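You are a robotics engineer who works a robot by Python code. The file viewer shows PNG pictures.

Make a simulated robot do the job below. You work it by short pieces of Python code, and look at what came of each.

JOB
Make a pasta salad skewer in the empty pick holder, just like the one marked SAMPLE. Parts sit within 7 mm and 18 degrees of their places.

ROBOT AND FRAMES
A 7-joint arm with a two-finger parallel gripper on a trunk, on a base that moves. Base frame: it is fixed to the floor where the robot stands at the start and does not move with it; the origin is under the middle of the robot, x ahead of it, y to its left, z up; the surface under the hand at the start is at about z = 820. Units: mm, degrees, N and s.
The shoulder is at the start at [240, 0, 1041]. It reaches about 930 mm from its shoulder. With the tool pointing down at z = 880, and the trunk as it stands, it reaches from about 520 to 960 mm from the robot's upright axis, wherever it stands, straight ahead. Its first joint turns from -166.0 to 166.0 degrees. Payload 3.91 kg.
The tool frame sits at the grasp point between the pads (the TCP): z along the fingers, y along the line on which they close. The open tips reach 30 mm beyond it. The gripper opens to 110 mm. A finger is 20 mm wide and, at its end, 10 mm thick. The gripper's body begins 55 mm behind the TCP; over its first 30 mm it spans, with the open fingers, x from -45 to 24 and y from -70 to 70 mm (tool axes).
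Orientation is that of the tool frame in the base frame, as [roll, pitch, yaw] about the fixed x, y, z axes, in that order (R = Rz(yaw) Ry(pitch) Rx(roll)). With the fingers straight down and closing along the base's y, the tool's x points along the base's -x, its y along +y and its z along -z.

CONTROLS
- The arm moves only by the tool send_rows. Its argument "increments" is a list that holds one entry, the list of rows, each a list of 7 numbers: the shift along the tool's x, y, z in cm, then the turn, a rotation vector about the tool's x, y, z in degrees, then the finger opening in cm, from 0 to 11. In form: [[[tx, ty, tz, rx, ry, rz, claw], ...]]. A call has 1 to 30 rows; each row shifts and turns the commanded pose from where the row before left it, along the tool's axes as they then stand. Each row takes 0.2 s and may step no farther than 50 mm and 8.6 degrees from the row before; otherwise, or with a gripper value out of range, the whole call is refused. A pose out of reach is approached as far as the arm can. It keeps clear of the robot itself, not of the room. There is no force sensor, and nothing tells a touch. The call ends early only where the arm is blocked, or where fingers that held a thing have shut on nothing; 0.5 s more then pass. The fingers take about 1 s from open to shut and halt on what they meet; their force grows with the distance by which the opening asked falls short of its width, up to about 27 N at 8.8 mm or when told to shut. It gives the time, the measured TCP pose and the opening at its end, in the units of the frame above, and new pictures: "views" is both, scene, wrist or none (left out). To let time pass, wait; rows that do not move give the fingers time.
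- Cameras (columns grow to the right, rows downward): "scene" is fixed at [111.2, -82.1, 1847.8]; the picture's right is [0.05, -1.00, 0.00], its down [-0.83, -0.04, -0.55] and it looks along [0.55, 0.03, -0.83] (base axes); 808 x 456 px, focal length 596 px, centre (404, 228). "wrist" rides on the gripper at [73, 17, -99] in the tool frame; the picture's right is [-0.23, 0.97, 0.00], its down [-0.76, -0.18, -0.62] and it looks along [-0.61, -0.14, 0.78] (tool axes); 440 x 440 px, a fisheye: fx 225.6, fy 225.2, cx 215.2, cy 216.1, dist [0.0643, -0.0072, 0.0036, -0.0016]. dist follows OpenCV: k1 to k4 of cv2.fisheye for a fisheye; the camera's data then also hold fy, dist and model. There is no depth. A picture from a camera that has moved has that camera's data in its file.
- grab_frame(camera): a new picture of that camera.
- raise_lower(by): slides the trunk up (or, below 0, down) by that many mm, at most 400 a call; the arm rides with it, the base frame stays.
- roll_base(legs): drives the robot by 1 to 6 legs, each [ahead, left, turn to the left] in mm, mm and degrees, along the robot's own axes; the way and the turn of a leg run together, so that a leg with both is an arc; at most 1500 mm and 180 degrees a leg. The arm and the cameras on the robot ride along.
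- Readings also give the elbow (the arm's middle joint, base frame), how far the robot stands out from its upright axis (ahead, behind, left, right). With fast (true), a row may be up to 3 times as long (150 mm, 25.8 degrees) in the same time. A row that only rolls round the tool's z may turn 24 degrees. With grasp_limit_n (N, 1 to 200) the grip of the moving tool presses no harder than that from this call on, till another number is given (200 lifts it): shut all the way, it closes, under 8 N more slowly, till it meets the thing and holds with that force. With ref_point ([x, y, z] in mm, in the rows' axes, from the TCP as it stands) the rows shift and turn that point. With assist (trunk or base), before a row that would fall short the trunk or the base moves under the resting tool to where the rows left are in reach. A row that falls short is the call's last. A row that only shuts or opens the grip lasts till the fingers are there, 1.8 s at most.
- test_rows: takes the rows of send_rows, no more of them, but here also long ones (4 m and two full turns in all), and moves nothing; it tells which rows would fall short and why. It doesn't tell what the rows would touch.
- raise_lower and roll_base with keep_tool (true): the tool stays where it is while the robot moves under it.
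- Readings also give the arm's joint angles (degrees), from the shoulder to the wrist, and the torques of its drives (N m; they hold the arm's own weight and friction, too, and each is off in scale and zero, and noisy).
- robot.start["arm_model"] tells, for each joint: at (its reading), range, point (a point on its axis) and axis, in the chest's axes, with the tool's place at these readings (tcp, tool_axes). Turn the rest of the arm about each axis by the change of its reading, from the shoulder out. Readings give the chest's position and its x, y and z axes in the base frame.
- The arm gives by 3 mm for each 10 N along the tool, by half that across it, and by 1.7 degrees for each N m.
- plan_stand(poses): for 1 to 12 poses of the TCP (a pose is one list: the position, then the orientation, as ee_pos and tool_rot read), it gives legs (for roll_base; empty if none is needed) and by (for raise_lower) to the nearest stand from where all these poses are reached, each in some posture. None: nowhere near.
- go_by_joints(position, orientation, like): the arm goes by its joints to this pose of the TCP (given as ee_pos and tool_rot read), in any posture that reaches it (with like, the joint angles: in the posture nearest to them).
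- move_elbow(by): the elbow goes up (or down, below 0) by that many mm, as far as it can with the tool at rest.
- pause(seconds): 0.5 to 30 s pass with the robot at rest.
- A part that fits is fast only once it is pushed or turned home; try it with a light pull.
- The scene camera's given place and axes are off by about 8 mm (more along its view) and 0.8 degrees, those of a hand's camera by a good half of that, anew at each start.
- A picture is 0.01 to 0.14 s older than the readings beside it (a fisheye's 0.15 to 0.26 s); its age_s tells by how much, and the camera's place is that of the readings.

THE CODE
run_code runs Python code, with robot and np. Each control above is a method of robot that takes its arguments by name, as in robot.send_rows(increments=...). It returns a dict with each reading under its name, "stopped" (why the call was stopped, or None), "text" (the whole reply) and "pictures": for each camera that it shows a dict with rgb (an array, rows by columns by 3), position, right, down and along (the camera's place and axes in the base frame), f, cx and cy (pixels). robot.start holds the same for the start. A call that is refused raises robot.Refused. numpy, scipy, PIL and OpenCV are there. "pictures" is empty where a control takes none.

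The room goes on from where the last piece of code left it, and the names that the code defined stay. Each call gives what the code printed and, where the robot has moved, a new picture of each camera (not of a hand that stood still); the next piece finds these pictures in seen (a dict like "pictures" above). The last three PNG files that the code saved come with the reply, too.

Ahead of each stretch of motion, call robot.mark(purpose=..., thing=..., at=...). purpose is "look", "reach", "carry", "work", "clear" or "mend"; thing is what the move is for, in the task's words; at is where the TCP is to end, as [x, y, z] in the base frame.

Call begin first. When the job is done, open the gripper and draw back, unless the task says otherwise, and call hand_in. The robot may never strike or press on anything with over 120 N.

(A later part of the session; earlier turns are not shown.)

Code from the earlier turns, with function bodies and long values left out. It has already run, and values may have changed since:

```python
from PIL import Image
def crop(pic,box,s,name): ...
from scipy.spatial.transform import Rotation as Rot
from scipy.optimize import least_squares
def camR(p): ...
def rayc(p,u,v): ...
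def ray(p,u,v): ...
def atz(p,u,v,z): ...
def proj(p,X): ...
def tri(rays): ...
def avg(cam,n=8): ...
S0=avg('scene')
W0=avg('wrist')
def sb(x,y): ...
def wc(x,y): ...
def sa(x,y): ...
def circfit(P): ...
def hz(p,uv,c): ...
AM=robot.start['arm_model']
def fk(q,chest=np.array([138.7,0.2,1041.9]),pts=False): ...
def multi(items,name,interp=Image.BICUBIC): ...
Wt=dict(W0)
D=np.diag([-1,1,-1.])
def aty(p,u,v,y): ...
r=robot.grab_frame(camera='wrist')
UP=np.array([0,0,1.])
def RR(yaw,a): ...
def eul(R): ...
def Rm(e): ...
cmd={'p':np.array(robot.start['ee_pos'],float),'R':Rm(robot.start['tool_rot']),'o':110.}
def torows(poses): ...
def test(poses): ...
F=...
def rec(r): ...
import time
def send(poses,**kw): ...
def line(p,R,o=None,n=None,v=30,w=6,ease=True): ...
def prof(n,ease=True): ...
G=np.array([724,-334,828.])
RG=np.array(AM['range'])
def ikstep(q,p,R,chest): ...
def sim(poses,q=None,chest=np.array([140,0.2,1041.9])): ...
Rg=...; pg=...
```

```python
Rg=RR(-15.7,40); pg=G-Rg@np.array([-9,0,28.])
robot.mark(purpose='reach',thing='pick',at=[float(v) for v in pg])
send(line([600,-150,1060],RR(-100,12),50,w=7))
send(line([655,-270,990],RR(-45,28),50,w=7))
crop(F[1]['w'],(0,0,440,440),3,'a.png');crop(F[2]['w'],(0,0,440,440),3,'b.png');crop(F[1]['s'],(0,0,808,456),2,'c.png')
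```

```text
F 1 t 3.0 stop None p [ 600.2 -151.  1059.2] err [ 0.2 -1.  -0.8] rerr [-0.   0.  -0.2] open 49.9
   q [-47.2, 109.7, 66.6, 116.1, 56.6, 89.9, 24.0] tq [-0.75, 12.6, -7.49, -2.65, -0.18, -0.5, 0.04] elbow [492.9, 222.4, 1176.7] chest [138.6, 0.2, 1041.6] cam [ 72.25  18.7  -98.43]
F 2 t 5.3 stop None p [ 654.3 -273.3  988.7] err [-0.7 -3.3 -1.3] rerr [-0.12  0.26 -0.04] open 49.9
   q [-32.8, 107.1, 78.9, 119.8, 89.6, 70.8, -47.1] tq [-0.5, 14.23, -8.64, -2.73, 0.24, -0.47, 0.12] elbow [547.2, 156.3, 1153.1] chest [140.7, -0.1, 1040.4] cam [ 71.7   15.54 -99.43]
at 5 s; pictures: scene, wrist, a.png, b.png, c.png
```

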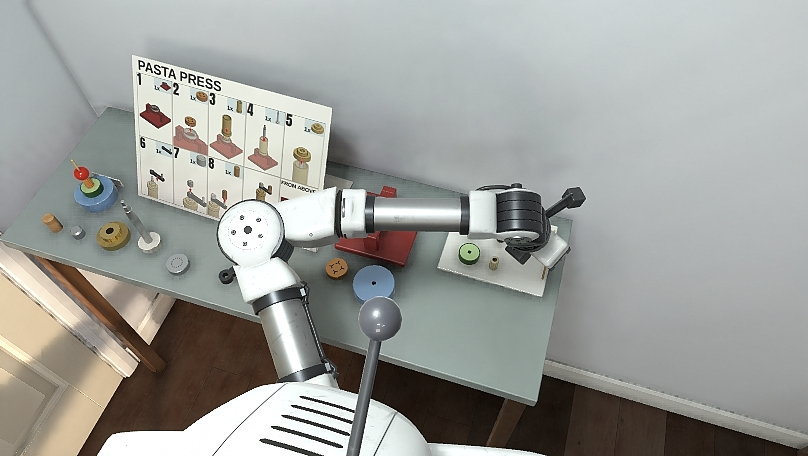

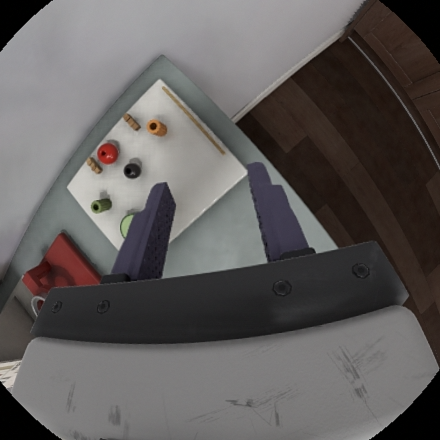

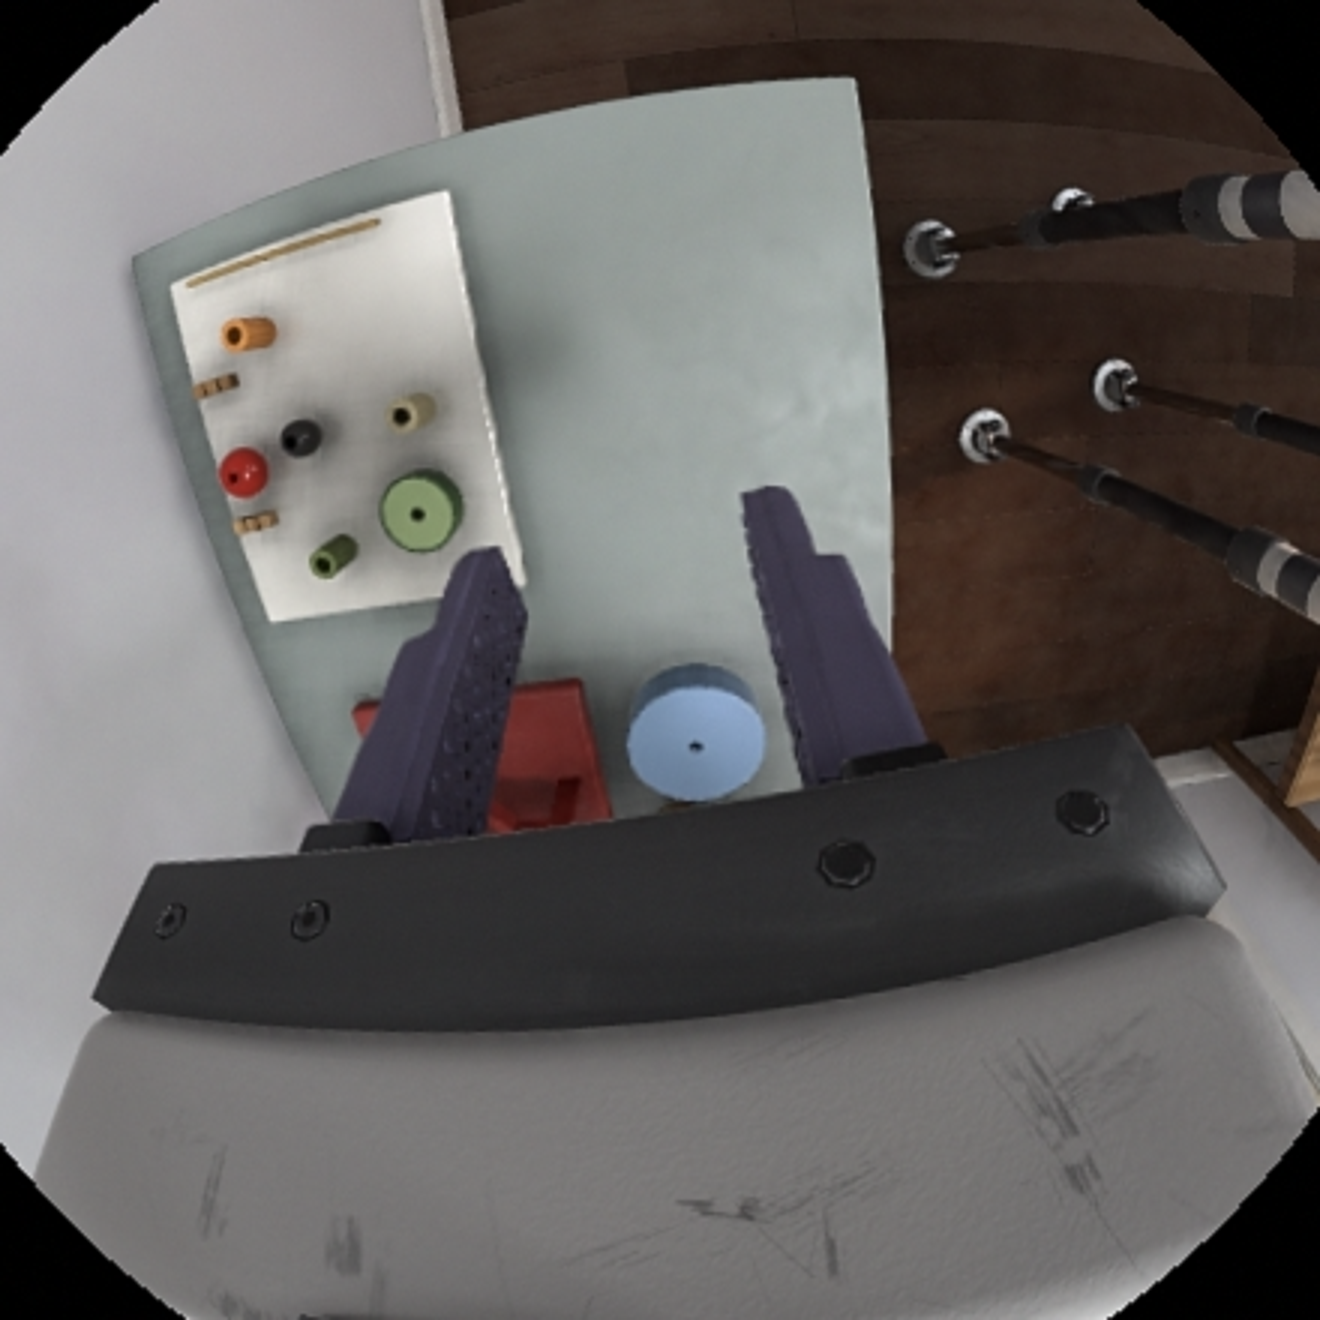

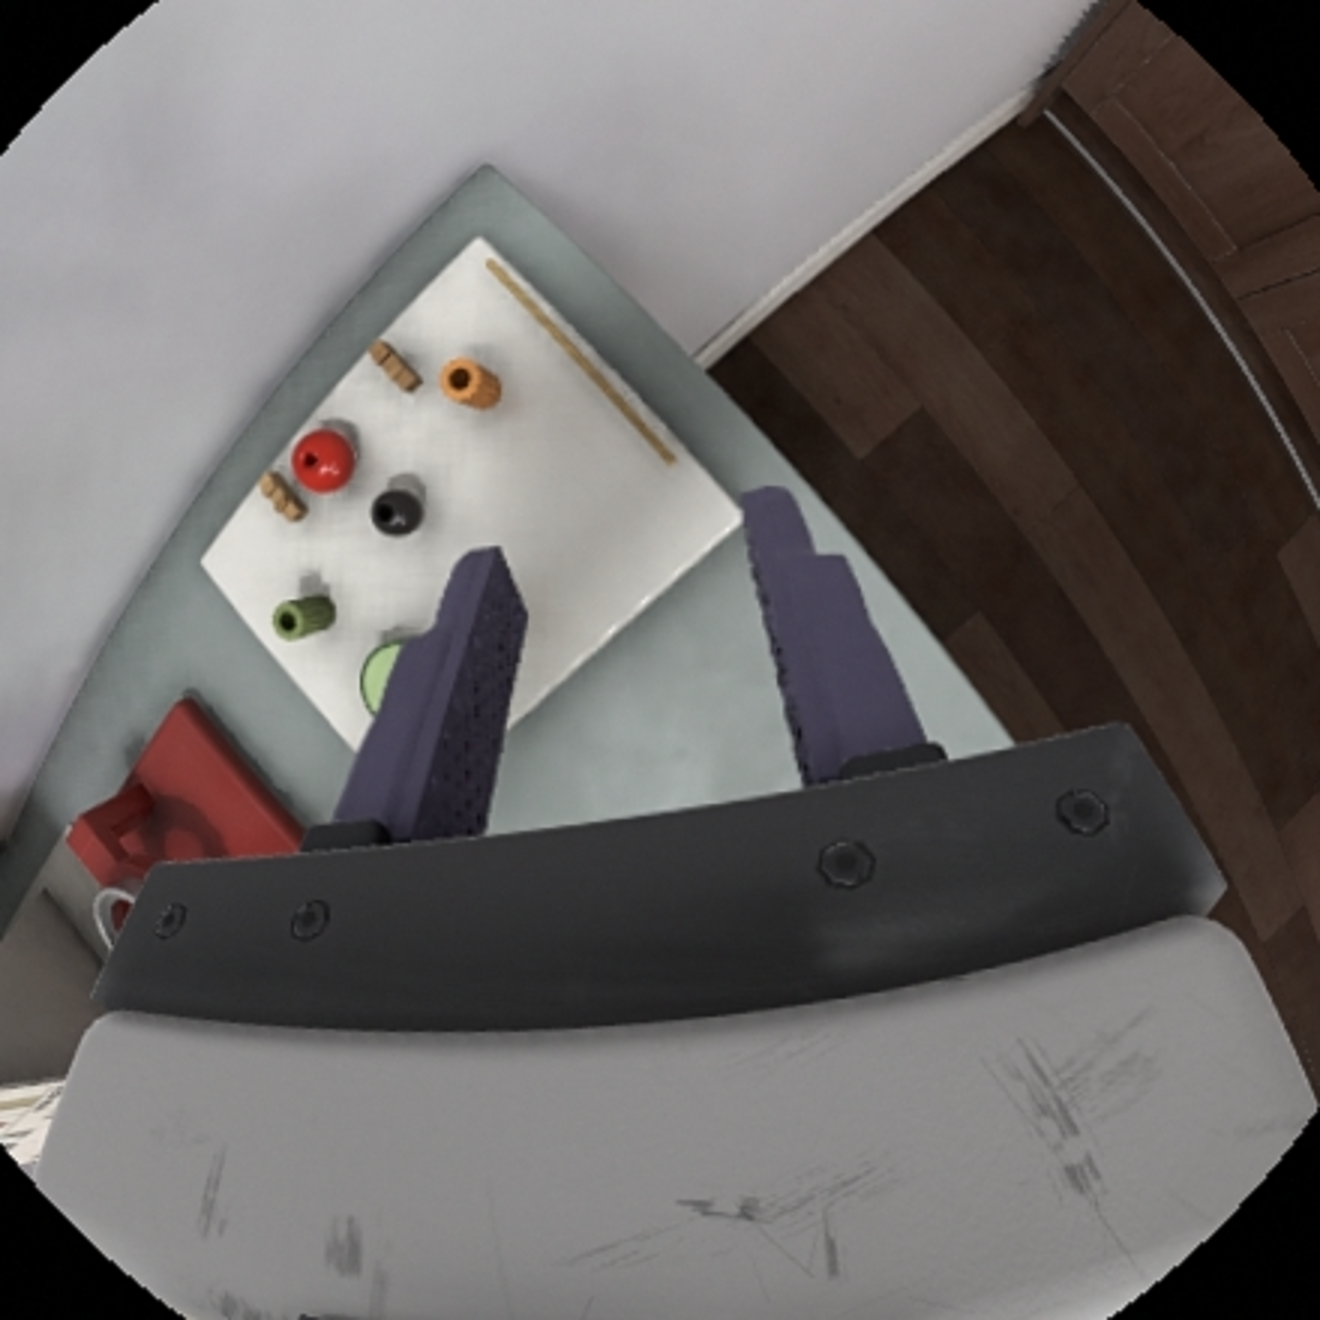

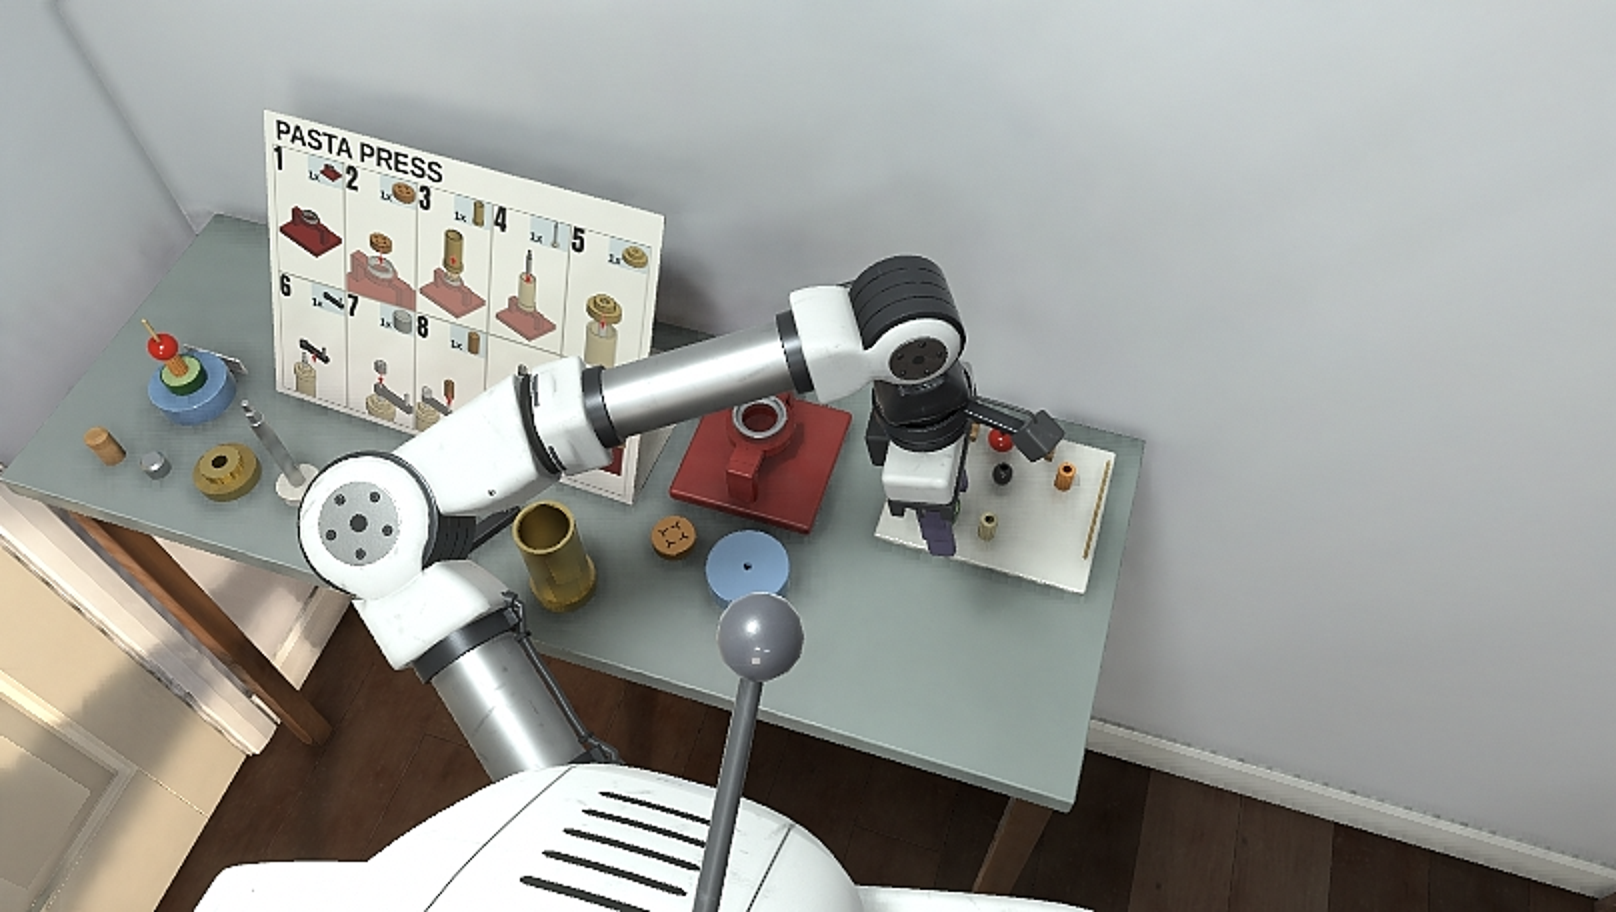

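```python
RC0=np.array([D@W0[k] for k in('right','down','along')]).T
u_,_,v_=np.linalg.svd(RC0);RC0=u_@v_;TC0=np.array([73,17,-99.])
def camtcp(f):
    u_,_,v_=np.linalg.svd(camR(f['w'])@RC0.T);R=u_@v_;return f['w']['position']-R@TC0,R
def rv(R): return Rot.from_matrix(R).as_rotvec(degrees=True)
def cmp(f):
    p,R=camtcp(f);a,B=fk(f['r']['joint angles'],np.array([140,0,1041.]))
    print('ee',f['p']-f['cp'],rv(f['R']@f['cR'].T),'cam',p-f['cp'],rv(R@f['cR'].T),'fk',a-f['cp'],rv(B@f['cR'].T))
for f in F:cmp(f)
print(seen['wrist']['position'],F[-1]['w']['position'])
from PIL import ImageDraw
def patches(pic,pts,name,h=12,s=10,cols=5):
    n=len(pts);rows=(n+cols-1)//cols;Z=(2*h+1)*s;o=Image.new('RGB',(min(n,cols)*Z,rows*Z))
    for i,(k,uv) in enumerate(pts.items()):
        u0,v0=int(round(uv[0]))-h,int(round(uv[1]))-h
        im=Image.fromarray(pic['rgb']).crop((u0,v0,u0+2*h+1,v0+2*h+1)).resize((Z,Z),Image.BICUBIC);d=ImageDraw.Draw(im)
        x,y=(uv[0]-u0+.5)*s,(uv[1]-v0+.5)*s
        d.line([x-s,y,x+s,y],fill=(0,255,255));d.line([x,y-s,x,y+s],fill=(0,255,255));d.text((3,3),f'{k} {uv[0]:.1f},{uv[1]:.1f}',fill=(255,0,255))
        o.paste(im,((i%cols)*Z,(i//cols)*Z))
    o.save(name)
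from scipy import ndimage as ndi
def dark(pic,uv,r=5,ch=None):
    g=pic['rgb'].astype(float);g=g.max(2) if ch is None else g[...,ch]
    for it in range(2):
        xs=np.arange(-r,r+.01,.125);X,Y=np.meshgrid(xs,xs);I=ndi.map_coordinates(g,[Y+uv[1],X+uv[0]],order=1)
        c=len(xs)//2;lo=I[np.hypot(X,Y)<1.5].min();hi=np.percentile(I[(np.hypot(X,Y)>r*.7)&(np.hypot(X,Y)<r)],30)
        L,_=ndi.label(I<(lo+hi)/2);m=L==L[c,c];uv=(uv[0]+X[m].mean(),uv[1]+Y[m].mean())
    return np.array(uv)
def t3(x,y): return np.array([(x+.5)/3-.5,(y+.5)/3-.5])
OB={}
w=W0;OB[0]=dict(hole=dark(w,wc(779,208),4),cuc=dark(w,wc(394,462),3),yel=dark(w,wc(270,459),3),bNL=wc(516,357),bNR=wc(61,355),bFL=wc(522,639),tNR=t3(216,284),tomc=wc(332,617))
w=F[1]['w'];OB[1]=dict(hole=dark(w,t3(696,746),4),cuc=dark(w,t3(418,514),4),yel=dark(w,t3(401,416),4.5),org=dark(w,t3(234,335),4),grn=dark(w,t3(323,565),4),bNR=t3(447,191),bFR=t3(171,286),bFL=t3(271,622),tNR=t3(855,78),tFR=t3(132,260),pF=t3(187,286),pN=t3(380,221),tomc=t3(244,472))
w=F[2]['w'];OB[2]=dict(org=dark(w,t3(459,377),5.5),grn=dark(w,t3(288,621),4.5),bFR=t3(480,237),bFL=t3(201,562),tFR=t3(487,164),pF=t3(489,262),pN=t3(673,462),tomc=t3(324,461))
for i,n in enumerate('abc'):patches(F[i]['w'],OB[i],n+'.png')
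```

```text
ee [0. 0. 0.] [0. 0. 0.] cam [-0.5  0.  -2.3] [ 0. -0. -0.] fk [-0.22 -0.53 -1.36] [-0.03  0.03  0.02]
ee [ 0.2 -1.  -0.8] [-0.   0.  -0.2] cam [-1.19 -0.17 -1.5 ] [-0.04 -0.09 -0.2 ] fk [-0.71 -0.68 -1.03] [ 0.02  0.07 -0.23]
ee [-0.7 -3.3 -1.3] [-0.12  0.26 -0.04] cam [-0.63 -1.38 -1.54] [-0.15  0.26 -0.01] fk [-0.94 -1.36 -0.73] [-0.14  0.24 -0.04]
[ 655.6 -295.8 1110.2] [ 655.6 -295.8 1110.2]
at 5 s; pictures: a.png, b.png, c.png
```

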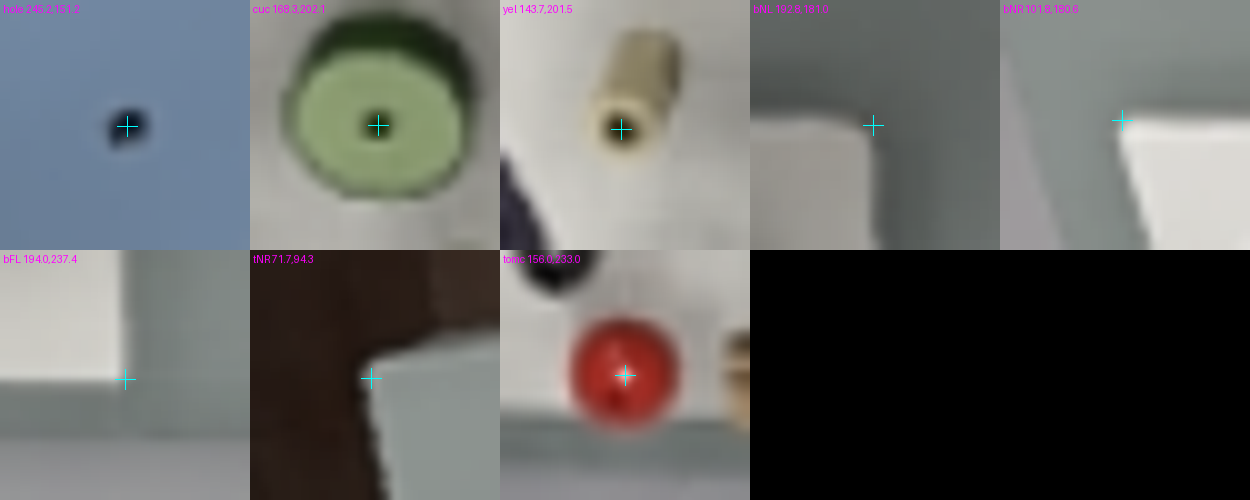

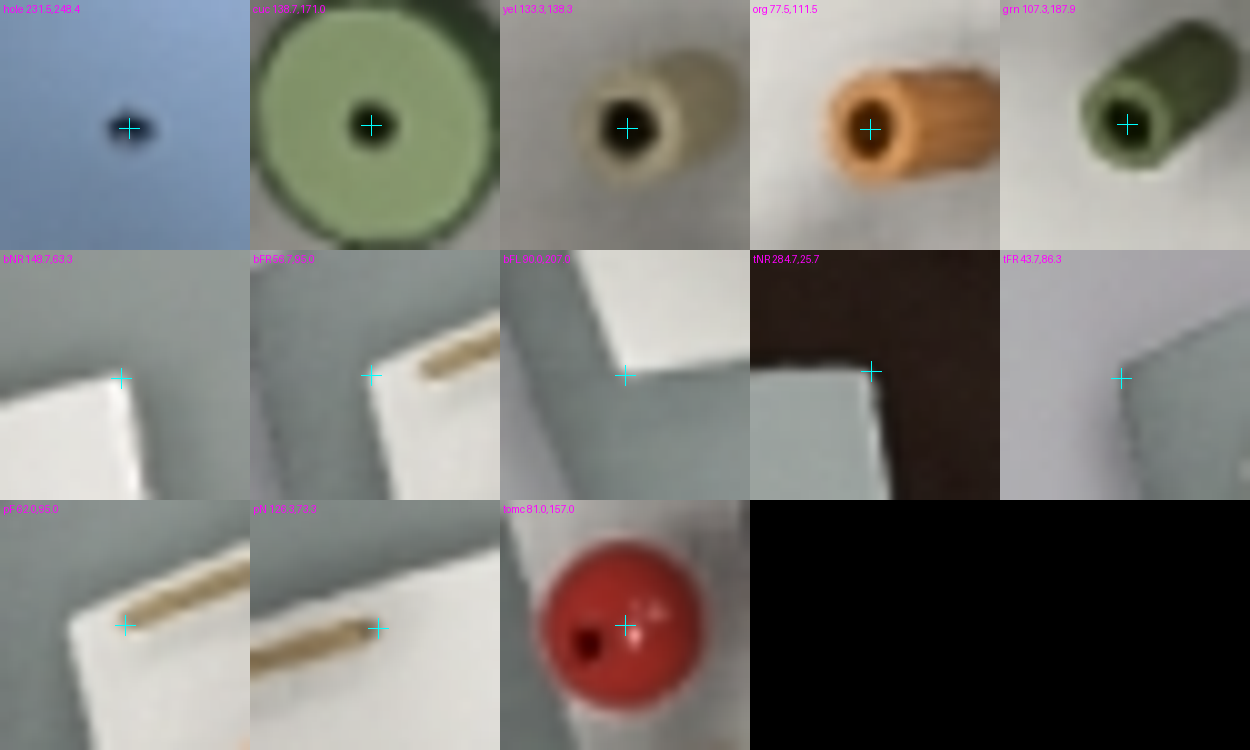

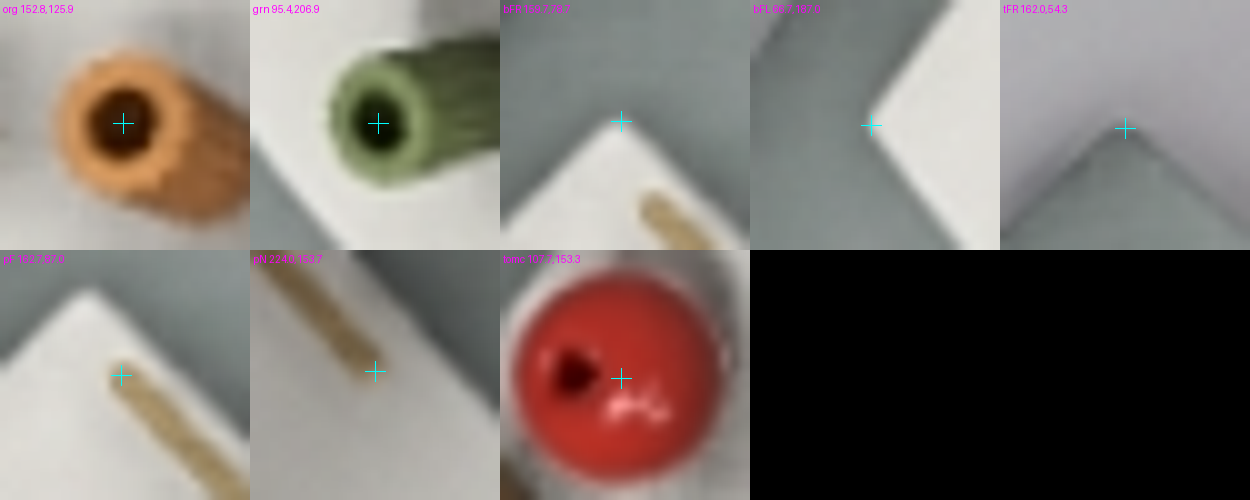

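```python
OB[0].update(bNR=(101.3,180.2),tNR=(71.1,93.3),bFL=(193.9,237.5),tomc=(156.0,232.8));OB[0].pop('bNL')
OB[1].update(bNR=(149.2,62.6),bFR=(56.3,94.5),bFL=(89.7,207.0),tNR=(284.9,25.3),tFR=(43.6,85.5),pF=(61.6,95.1),tomc=(80.7,157.0))
OB[2].update(bFR=(159.4,78.0),bFL=(66.4,186.9),tFR=(162.0,53.7),pF=(162.3,86.3),pN=(224.0,153.7),tomc=(107.5,153.2))
FING=[((10,-55,30),(125.0,191.3)),((-10,-55,30),(136.6,213.0)),((10,55,30),(295.0,154.5)),((-10,55,30),(295.8,181.5)),((10,-25,30),t3(499,546)),((-10,-25,30),t3(529,612)),((10,25,30),t3(741,493))]
def pose0(f):
    p,R=camtcp(f);a,B=fk(f['r']['joint angles'],np.array([140,0.3,1040.4]))
    return (p+a)/2,Rot.from_rotvec(np.radians(rv(B@R.T))/2).as_matrix()@R
def mkcam(p,R,tc,Rc,rgb=None):
    c={k:W0[k] for k in('f','fy','cx','cy','dist','model')};M=R@Rc
    c.update(position=p+R@tc,right=M[:,0],down=M[:,1],along=M[:,2],rgb=rgb);return c
def ex(v): return Rot.from_rotvec(np.radians(v)).as_matrix()
EXTRA=[]
def BA(verbose=True):
    global TC,RC,PT,POSE,WT,COV
    fr=sorted(OB);names=sorted({k for i in fr for k in OB[i] if sum(k in OB[j] for j in fr)>=2})
    X0=[tri([ray(F[i]['w'],*OB[i][k]) for i in fr if k in OB[i]])[0] for k in names]
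    P0={i:pose0(F[i]) for i in fr}
    def un(x):
        tc=TC0+x[:3];Rc=ex(x[3:6])@RC0;d=x[6:6+6*len(fr)].reshape(-1,6)
        return tc,Rc,d,{i:(P0[i][0]+d[j,:3],ex(d[j,3:])@P0[i][1]) for j,i in enumerate(fr)},dict(zip(names,x[6+6*len(fr):].reshape(-1,3)))
    def res(x,v=False):
        tc,Rc,d,po,X=un(x);r=[x[:3]/3.5,x[3:6]/.5,(d[:,:3]/.5).ravel(),(d[:,3:]/.07).ravel()]
        for i in fr:
            c=mkcam(*po[i],tc,Rc);ks=[k for k in OB[i] if k in X]
            if not ks: continue
            e=proj(c,np.array([X[k] for k in ks]))-np.array([OB[i][k] for k in ks]);r.append(e.ravel()/.3)
            if v:print(i,d[fr.index(i)],{k:round(float(np.linalg.norm(a)),1) for k,a in zip(ks,e)})
        c=mkcam(np.zeros(3),np.eye(3),tc,Rc);e=proj(c,np.array([a for a,b in FING]))-np.array([b for a,b in FING]);r.append(e.ravel()/.7)
        if v:print('fing',e.ravel())
        for fn in EXTRA:r.append(np.atleast_1d(fn(X)))
        return np.concatenate(r)
    s=least_squares(res,np.r_[np.zeros(6+6*len(fr)),np.ravel(X0)],loss='soft_l1',f_scale=2)
    TC,RC,d,POSE,PT=un(s.x);WT=mkcam(np.zeros(3),np.eye(3),TC,RC);sd=np.sqrt(np.diag(np.linalg.inv(s.jac.T@s.jac)))
    if verbose:res(s.x,True)
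    print('cam',s.x[:6],sd[:6])
    for k,e in zip(names,sd[6+6*len(fr):].reshape(-1,3)):print(k,PT[k],e)
def cam(i):
    i=i%len(F);return mkcam(*(POSE[i] if i in POSE else pose0(F[i])),TC,RC,F[i]['w']['rgb'])
BA()
print(np.linalg.norm(PT['pF']-PT['pN']))
```

```text
0 [ 0.05 -0.04  0.21 -0.02 -0.01  0.03] {'hole': 0.1, 'cuc': 0.0, 'yel': 0.0, 'bNR': 0.3, 'bFL': 0.1, 'tNR': 0.3, 'tomc': 0.1}
1 [-0.31 -0.04 -0.53  0.    0.05 -0.02] {'hole': 0.1, 'cuc': 0.0, 'yel': 0.0, 'org': 0.1, 'grn': 0.1, 'bNR': 0.2, 'bFR': 0.0, 'bFL': 0.4, 'tNR': 0.2, 'tFR': 0.2, 'pF': 0.2, 'pN': 0.0, 'tomc': 0.0}
2 [ 0.26  0.08  0.28  0.02 -0.03 -0.02] {'org': 0.1, 'grn': 0.1, 'bFR': 0.0, 'bFL': 0.2, 'tFR': 0.2, 'pF': 0.2, 'pN': 0.0, 'tomc': 0.0}
fing [-0.16 -0.45  0.63  0.83 -0.26 -0.25  0.1   0.86  0.23 -1.11  0.56  1.88 -0.9  -0.72]
cam [-2.16  2.79  7.5  -0.23 -0.5   0.19] [0.5  0.47 0.56 0.15 0.16 0.19]
bFL [ 857.37 -147.15  825.9 ] [1.47 0.9  2.41]
bFR [ 807.26 -348.61  820.72] [2.38 1.41 4.09]
bNR [ 641.23 -303.19  823.9 ] [1.03 1.57 3.64]
cuc [ 724.82 -165.11  842.61] [1.21 0.64 2.57]
grn [ 782.28 -165.3   853.92] [1.24 0.86 2.33]
hole [645.53  16.49 845.49] [0.98 0.99 2.11]
org [ 764.27 -290.58  852.61] [1.34 0.71 2.68]
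pF [ 795.35 -339.97  824.24] [2.13 1.25 3.84]
pN [ 679.68 -306.98  822.36] [0.74 0.79 2.6 ]
tFR [ 829.56 -382.48  812.86] [3.27 2.14 5.1 ]
tNR [ 443.8  -278.64  820.14] [1.06 1.37 2.37]
tomc [ 807.67 -230.31  839.51] [1.29 0.67 2.32]
yel [ 701.87 -211.83  855.77] [1.16 0.71 2.63]
120.298635004311
at 5 s; pictures: none, as the robot has not moved
```

```python
Rg=RR(-15.9,40);G=np.array([723,-319.3,826.]);pg=G-Rg@np.array([-9,0,28.])
robot.mark(purpose='reach',thing='pick',at=[float(v) for v in pg])
f=send(line(pg+[-14,4,50],Rg,30));cmp(f)
crop(f['w'],(0,0,440,440),3,'a.png')
c=cam(-1);patches(c,{k:proj(c,PT[k]) for k in PT if k not in('hole','tNR')},'b.png')
crop(f['w'],(150,140,270,240),9,'c.png')
```

```text
F 3 t 7.1 stop None p [ 697.7 -313.8  901.1] err [-0.62 -1.54 -2.13] rerr [-0.05 -0.19 -0.1 ] open 29.6
   q [-18.5, 105.1, 96.5, 118.0, 120.8, 74.9, -91.9] tq [-0.03, 15.66, -8.37, -1.11, 0.75, -0.07, 0.1] elbow [582.4, 75.2, 1129.4] chest [140.8, -0.2, 1040.5] cam [  73.29   15.78 -100.02]
ee [-0.62 -1.54 -2.13] [-0.05 -0.19 -0.1 ] cam [-0.77 -0.02 -1.15] [ 0.04 -0.17 -0.03] fk [-0.97 -1.06 -1.53] [-0.11 -0.14 -0.02]
at 7 s; pictures: scene, wrist, a.png, b.png, c.png
```

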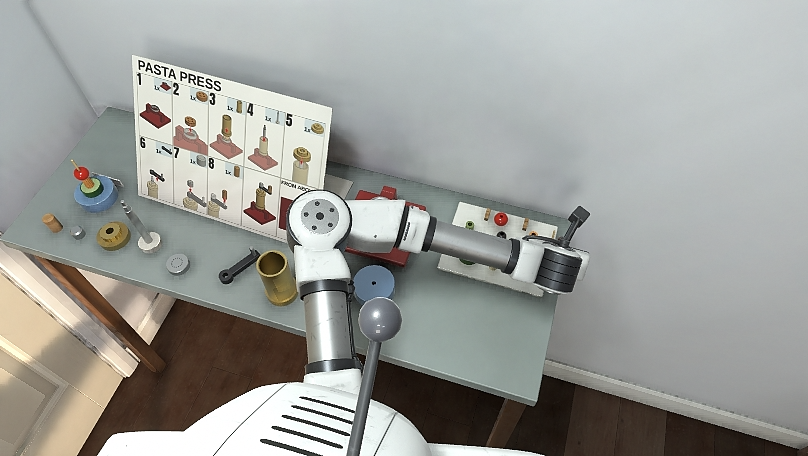

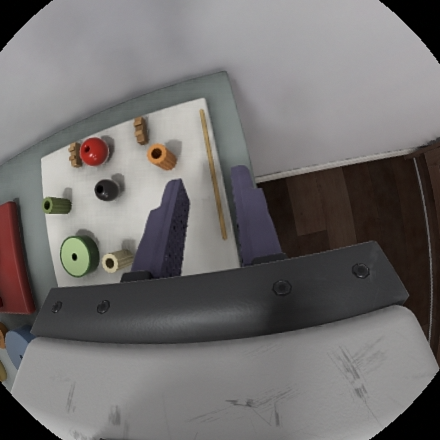

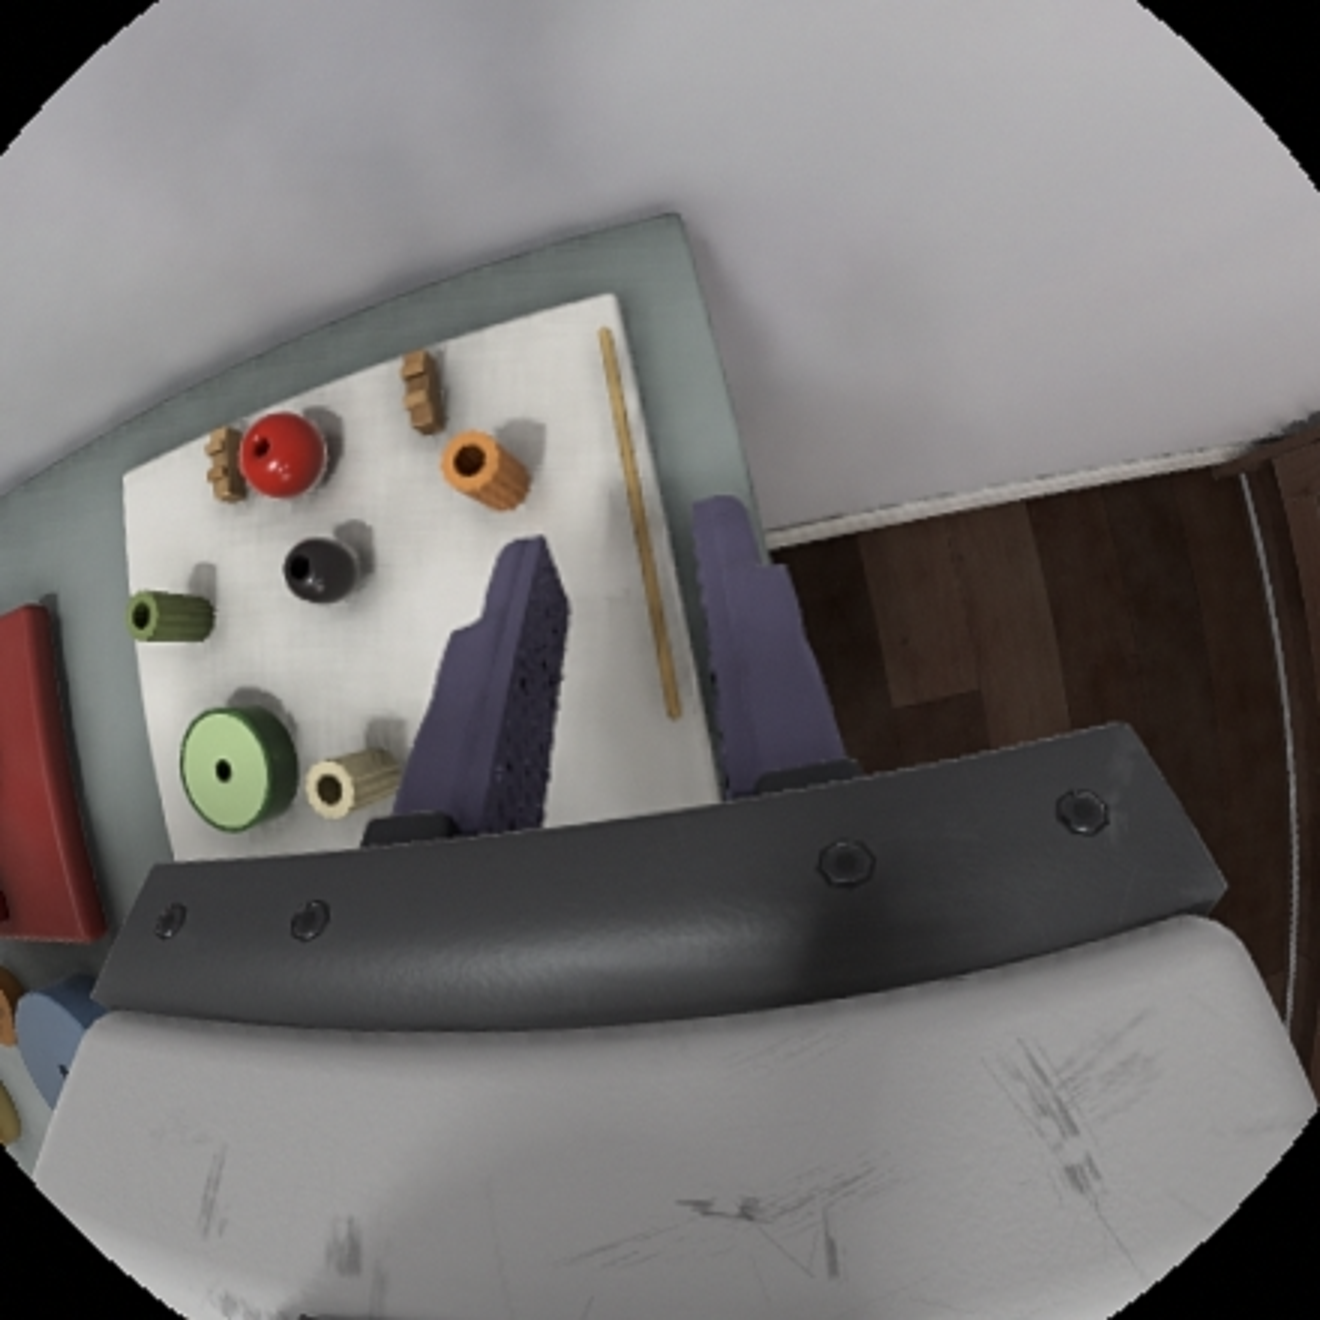

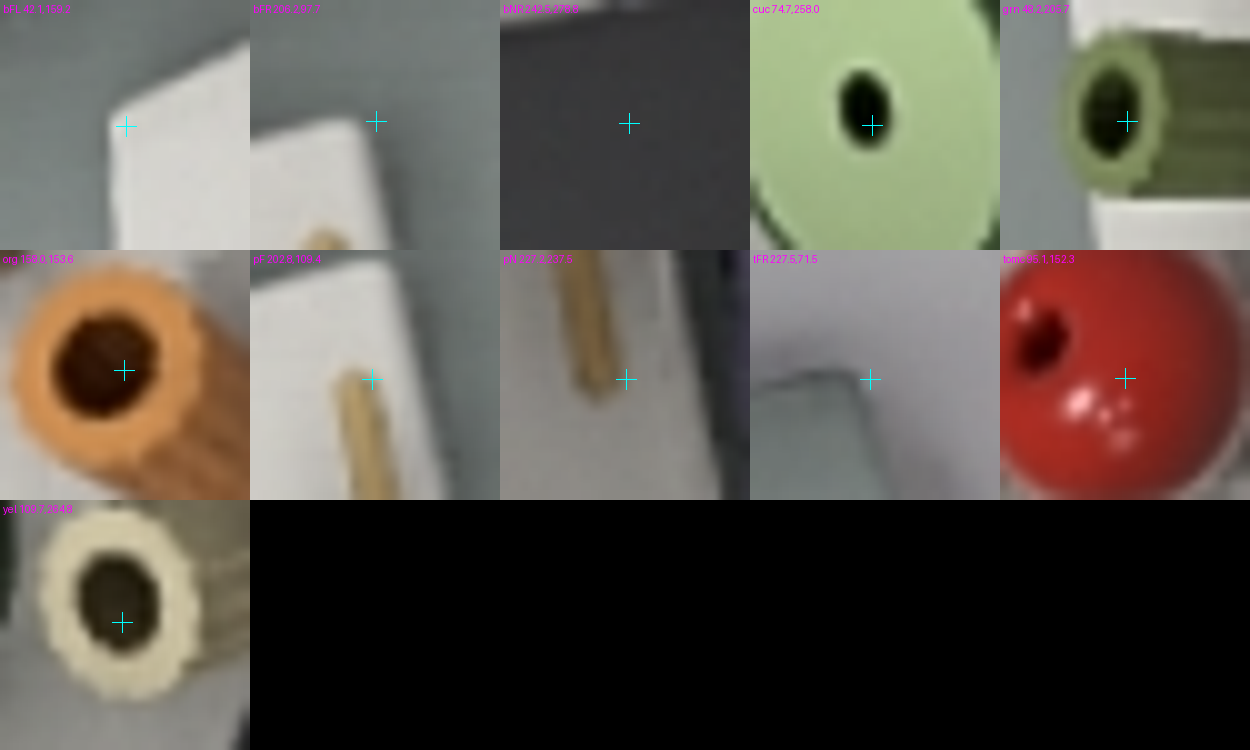

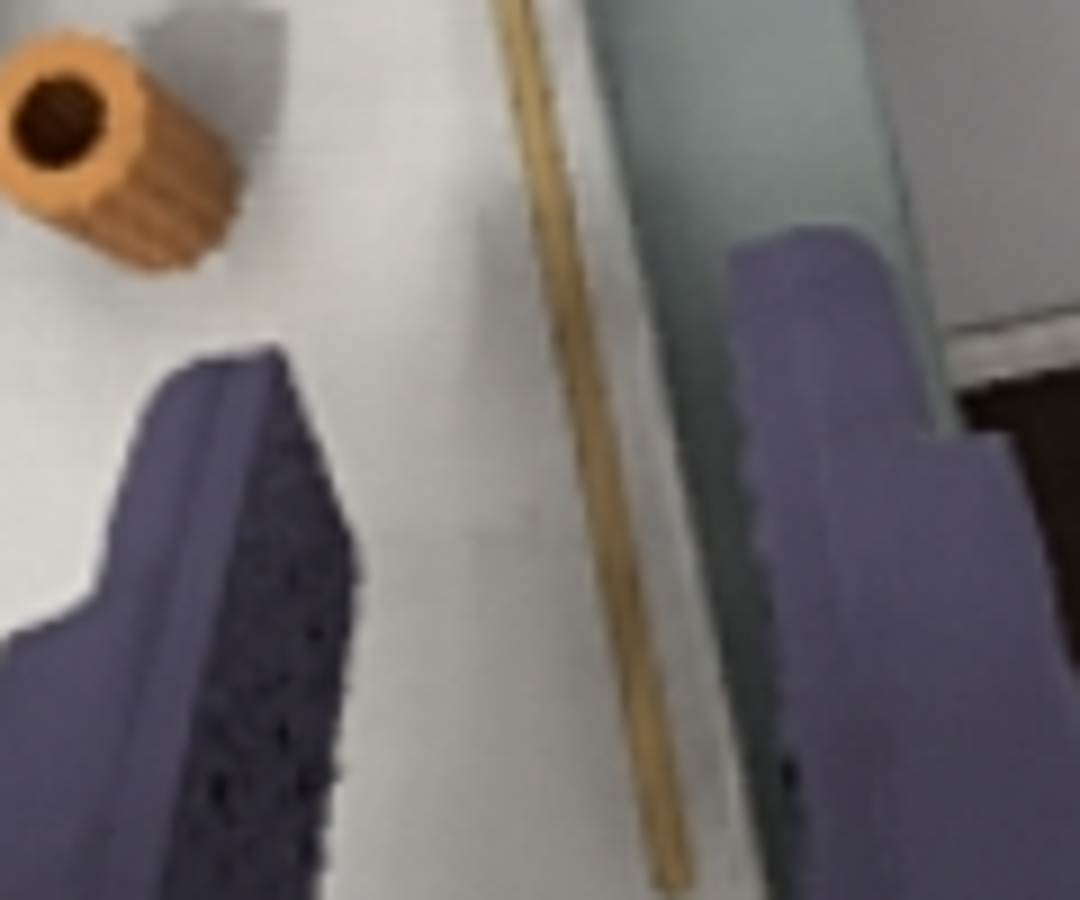

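```python
def sphere(pic,uv,rpx):
    g=pic['rgb'].astype(float);red=(g[...,0]-g[...,1])/(g[...,0]+g[...,1]+10)
    E=[]
    for a in np.linspace(0,2*np.pi,60,endpoint=False):
        rs=np.arange(rpx-3,rpx+4,.1);I=ndi.map_coordinates(g[...,1],[uv[1]+rs*np.sin(a),uv[0]+rs*np.cos(a)],order=3)
        j=np.argmax(np.gradient(I));E.append(rayc(pic,uv[0]+rs[j]*np.cos(a),uv[1]+rs[j]*np.sin(a)))
    E=np.array(E);s=least_squares(lambda x:(np.arccos(E@rayc(pic,x[0],x[1]))*225-x[2]),[*uv,rpx],loss='cauchy',f_scale=.3);return s.x
w=F[3]['w']
OB[3]=dict(bFL=(40.5,157.7),bFR=(204.3,97.2),cuc=dark(w,(74,256.5),6),grn=dark(w,(46.6,204.8),5.5),org=dark(w,(156,153),8),yel=dark(w,(109.3,262.8),7),pF=(201.0,108.5),pN=(224.5,239.6),tFR=(225.9,70.2))
for i,uv,r_ in((0,(156,232.8),5.5),(1,(80.7,157),8.3),(2,(107.5,153.2),10.5),(3,(93.5,151.5),14)):
    s=sphere(F[i]['w'],uv,r_);print(s,np.sin(s[2]/225)*np.linalg.norm(PT['tomc']-cam(i)['position']));OB[i]['tomc']=s[:2]
def c9(x,y):return (150+(x+.5)/9-.5,140+(y+.5)/9-.5)
FOB=[((1,-55),(125.0,191.3)),((-1,-55),(136.6,213.0)),((1,55),(295.0,154.5)),((-1,55),(295.8,181.5)),((1,-25),t3(499,546)),((-1,-25),t3(529,612)),((1,25),t3(741,493)),((1,-15),c9(279,343)),((-1,-15),c9(362,555)),((1,15),c9(727,248))]
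FING=[((10*a,y,30),uv) for (a,y),uv in FOB]
EXTRA=[lambda X:np.array([X['bFL'][2]-X['bFR'][2],X['bNR'][2]-X['bFR'][2],X['pF'][2]-X['pN'][2],X['pF'][2]-2-X['bFR'][2],X['tFR'][2]-X['tNR'][2],X['org'][2]-X['yel'][2],X['org'][2]-X['grn'][2]])/.4]
BA()
import inspect
FS=FING;FING=[((0,0,30),(0,0))]
def BA(verbose=True,sz=2.):
    global TC,RC,PT,POSE,WT,FP
    fr=sorted(OB);names=sorted({k for i in fr for k in OB[i] if sum(k in OB[j] for j in fr)>=2})
    X0=[tri([ray(F[i]['w'],*OB[i][k]) for i in fr if k in OB[i]])[0] for k in names]
    P0={i:pose0(F[i]) for i in fr};n0=9
    def un(x):
        tc=TC0+x[:3];Rc=ex(x[3:6])@RC0;d=x[n0:n0+6*len(fr)].reshape(-1,6)
        return tc,Rc,d,{i:(P0[i][0]+d[j,:3],ex(d[j,3:])@P0[i][1]) for j,i in enumerate(fr)},dict(zip(names,x[n0+6*len(fr):].reshape(-1,3)))
    def res(x,v=False):
        tc,Rc,d,po,X=un(x);r=[x[:3]/3.5,x[3:6]/.5,x[6:9]/[1,.5,sz],(d[:,:3]/.5).ravel(),(d[:,3:]/.07).ravel()]
        for i in fr:
            c=mkcam(*po[i],tc,Rc);ks=[k for k in OB[i] if k in X]
            if not ks: continue
            e=proj(c,np.array([X[k] for k in ks]))-np.array([OB[i][k] for k in ks]);r.append(e.ravel()/.3)
            if v:print(i,d[fr.index(i)],{k:round(float(np.linalg.norm(a)),1) for k,a in zip(ks,e)})
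        c=mkcam(np.zeros(3),np.eye(3),tc,Rc);e=proj(c,np.array([(a*(10+x[6]),y+np.sign(y)*x[7],30+x[8]) for (a,y),b in FOB]))-np.array([b for a,b in FOB]);r.append(e.ravel()/.5)
        if v:print('fing',e.ravel())
        for fn in EXTRA:r.append(np.atleast_1d(fn(X)))
        return np.concatenate(r)
    s=least_squares(res,np.r_[np.zeros(n0+6*len(fr)),np.ravel(X0)],loss='soft_l1',f_scale=2)
    TC,RC,d,POSE,PT=un(s.x);WT=mkcam(np.zeros(3),np.eye(3),TC,RC);sd=np.sqrt(np.diag(np.linalg.inv(s.jac.T@s.jac)));FP=s.x[6:9]+[10,0,30]
    if verbose:res(s.x,True)
    print('cost',s.cost,'cam',s.x[:n0],sd[:n0])
    for k,e in zip(names,sd[n0+6*len(fr):].reshape(-1,3)):print(k,PT[k],e)
BA(sz=5)
p,R=POSE[3];print('corner',p+R@[-FP[0],0,FP[2]])
```

```text
[155.97 232.62   5.36] 13.577283241477522
[ 80.89 157.1    7.56] 13.505572915227363
[107.39 153.31   9.85] 13.663561334015059
[ 93.78 151.39  12.86] 13.528573241232161
0 [ 0.14  0.1   0.17 -0.01 -0.03  0.05] {'hole': 0.1, 'cuc': 0.1, 'yel': 0.1, 'bNR': 0.4, 'bFL': 0.2, 'tNR': 0.1, 'tomc': 0.1}
1 [-0.32 -0.52 -0.28 -0.05  0.04 -0.02] {'hole': 0.1, 'cuc': 0.1, 'yel': 0.2, 'org': 0.1, 'grn': 0.2, 'bNR': 0.2, 'bFR': 0.1, 'bFL': 0.3, 'tNR': 0.1, 'tFR': 0.2, 'pF': 0.3, 'pN': 0.4, 'tomc': 0.1}
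2 [ 0.55  0.37  0.37  0.05 -0.06 -0.07] {'org': 0.1, 'grn': 0.1, 'bFR': 0.2, 'bFL': 0.6, 'tFR': 0.0, 'pF': 0.3, 'pN': 0.8, 'tomc': 0.3}
3 [-0.33  0.02 -0.25 -0.02  0.04  0.04] {'bFL': 0.4, 'bFR': 0.1, 'cuc': 0.0, 'grn': 0.0, 'org': 0.1, 'yel': 0.1, 'pF': 0.1, 'pN': 0.2, 'tFR': 0.1, 'tomc': 0.1}
fing [-0.16 -0.67  0.6   0.59 -0.24 -0.04  0.08  1.05  0.18 -1.21  0.48  1.76 -0.95 -0.63  0.7  -0.7   0.85  1.34 -1.12 -0.46]
cam [-1.98  3.2   7.64 -0.03 -0.58  0.13] [0.42 0.35 0.52 0.11 0.13 0.15]
bFL [ 857.23 -146.98  828.11] [0.92 0.72 1.26]
bFR [ 803.77 -346.22  827.95] [0.91 0.58 1.27]
bNR [ 641.3  -302.32  827.9 ] [0.64 0.69 1.33]
cuc [ 725.4  -165.48  843.3 ] [0.53 0.53 1.14]
grn [ 781.78 -165.45  856.1 ] [0.66 0.61 1.09]
hole [645.75  15.91 846.17] [0.91 0.84 1.68]
org [ 763.26 -289.97  856.03] [0.62 0.44 1.07]
pF [ 793.22 -338.27  829.9 ] [0.86 0.55 1.28]
pN [ 678.91 -305.33  829.86] [0.48 0.46 1.28]
tFR [ 825.56 -379.17  820.78] [1.36 0.81 1.84]
tNR [ 444.89 -279.27  820.79] [0.81 1.09 1.82]
tomc [ 807.32 -229.92  841.37] [0.78 0.54 1.26]
yel [ 702.75 -212.41  855.95] [0.46 0.46 1.04]
0 [ 0.16  0.03  0.22 -0.02 -0.03  0.04] {'hole': 0.1, 'cuc': 0.1, 'yel': 0.1, 'bNR': 0.4, 'bFL': 0.2, 'tNR': 0.2, 'tomc': 0.1}
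1 [-0.52 -0.37 -0.38 -0.03  0.06 -0.02] {'hole': 0.1, 'cuc': 0.1, 'yel': 0.2, 'org': 0.1, 'grn': 0.2, 'bNR': 0.2, 'bFR': 0.2, 'bFL': 0.3, 'tNR': 0.1, 'tFR': 0.2, 'pF': 0.3, 'pN': 0.4, 'tomc': 0.1}
2 [ 0.38  0.28  0.29  0.04 -0.04 -0.08] {'org': 0.1, 'grn': 0.1, 'bFR': 0.2, 'bFL': 0.6, 'tFR': 0.0, 'pF': 0.3, 'pN': 0.7, 'tomc': 0.3}
3 [-0.05  0.05 -0.14 -0.02  0.03  0.04] {'bFL': 0.4, 'bFR': 0.1, 'cuc': 0.1, 'grn': 0.0, 'org': 0.1, 'yel': 0.1, 'pF': 0.1, 'pN': 0.2, 'tFR': 0.1, 'tomc': 0.1}
fing [ 0.21  0.08  0.16 -0.27 -0.1   0.36  0.2  -0.48  0.02 -0.42 -0.31  0.8  -0.16 -0.22  0.33  0.11 -0.07  0.35 -0.12 -0.06]
cost 21.32741373730818 cam [-1.48  3.27  4.85 -0.13 -0.6   0.25 -0.6   0.62 -1.47] [0.55 0.32 1.59 0.11 0.12 0.13 0.15 0.21 1.43]
bFL [ 856.45 -147.22  830.83] [1.06 0.68 1.91]
bFR [ 802.48 -346.14  830.68] [1.12 0.59 1.92]
bNR [ 640.32 -301.94  830.62] [0.81 0.73 1.96]
cuc [ 724.67 -165.4   846.09] [0.69 0.54 1.83]
grn [ 780.98 -165.52  858.89] [0.83 0.6  1.81]
hole [645.56  16.17 848.96] [0.89 0.84 2.22]
org [ 762.14 -289.85  858.82] [0.88 0.47 1.8 ]
pF [ 791.94 -338.17  832.64] [1.09 0.56 1.93]
pN [ 677.85 -304.96  832.62] [0.74 0.54 1.94]
tFR [ 824.31 -379.18  823.27] [1.55 0.82 2.34]
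tNR [ 443.92 -278.56  823.28] [0.92 1.1  2.33]
tomc [ 806.34 -229.96  844.11] [0.98 0.52 1.9 ]
yel [ 701.91 -212.24  858.75] [0.67 0.49 1.79]
corner [ 708.17 -315.67  873.59]
at 7 s; pictures: none, as the robot has not moved
```

```python
BA(False,sz=1)
e=PT['pF']-PT['pN'];e[2]=0;e/=np.linalg.norm(e);yawp=np.degrees(np.arctan2(e[1],e[0]));print(yawp)
G=PT['pN']+45*e;Rg=RR(yawp,40);pg=G-[0,0,2]-Rg@np.array([-9.7,0,29.7])
off=POSE[3][0]-F[3]['cp'];print(off,pg)
robot.mark(purpose='reach',thing='pick',at=[float(v) for v in pg])
f=send(line(pg-off+[0,0,8],Rg,14,n=5));cmp(f)
c=cam(-1);patches(c,{k:proj(c,PT[k]) for k in PT if k not in('hole','tNR','bNR')},'b.png')
crop(f['w'],(150,90,290,290),6,'c.png')
```

```text
cost 21.675526293105907 cam [-1.42  3.32  5.82 -0.09 -0.62  0.22 -0.6   0.63 -0.51] [0.54 0.31 1.1  0.1  0.12 0.13 0.14 0.21 0.86]
bFL [ 856.83 -147.19  829.91] [0.96 0.68 1.58]
bFR [ 802.97 -346.27  829.76] [0.97 0.57 1.59]
bNR [ 640.67 -302.14  829.69] [0.69 0.7  1.63]
cuc [ 724.97 -165.47  845.19] [0.59 0.53 1.49]
grn [ 781.34 -165.56  857.98] [0.72 0.6  1.46]
hole [645.67  16.1  848.03] [0.87 0.84 1.92]
org [ 762.58 -289.99  857.9 ] [0.71 0.44 1.44]
pF [ 792.43 -338.31  831.7 ] [0.92 0.54 1.59]
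pN [ 678.25 -305.17  831.68] [0.58 0.49 1.6 ]
tFR [ 824.85 -379.32  822.3 ] [1.41 0.8  2.05]
tNR [ 444.22 -278.86  822.31] [0.85 1.04 2.03]
tomc [ 806.74 -230.04  843.21] [0.85 0.52 1.58]
yel [ 702.25 -212.36  857.83] [0.54 0.47 1.43]
-16.183300205539133
[-1.08 -0.38 -1.86] [ 710.26 -314.46  858.66]
F 4 t 8.5 stop None p [ 709.4 -313.7  867. ] err [-1.94  0.38 -1.52] rerr [-0.06 -0.19  0.18] open 13.7
   q [-17.6, 102.1, 100.2, 116.0, 125.1, 73.0, -92.2] tq [-0.67, 15.42, -8.32, -0.8, 0.7, -0.21, 0.07] elbow [586.1, 75.9, 1109.1] chest [140.8, -0.2, 1040.5] cam [ 73.36  15.95 -98.26]
ee [-1.94  0.38 -1.52] [-0.06 -0.19  0.18] cam [-1.05  1.49 -1.83] [ 0.09 -0.13  0.17] fk [-1.47 -0.25  0.08] [-0.04 -0.22  0.15]
at 8 s; pictures: scene, wrist, b.png, c.png
```

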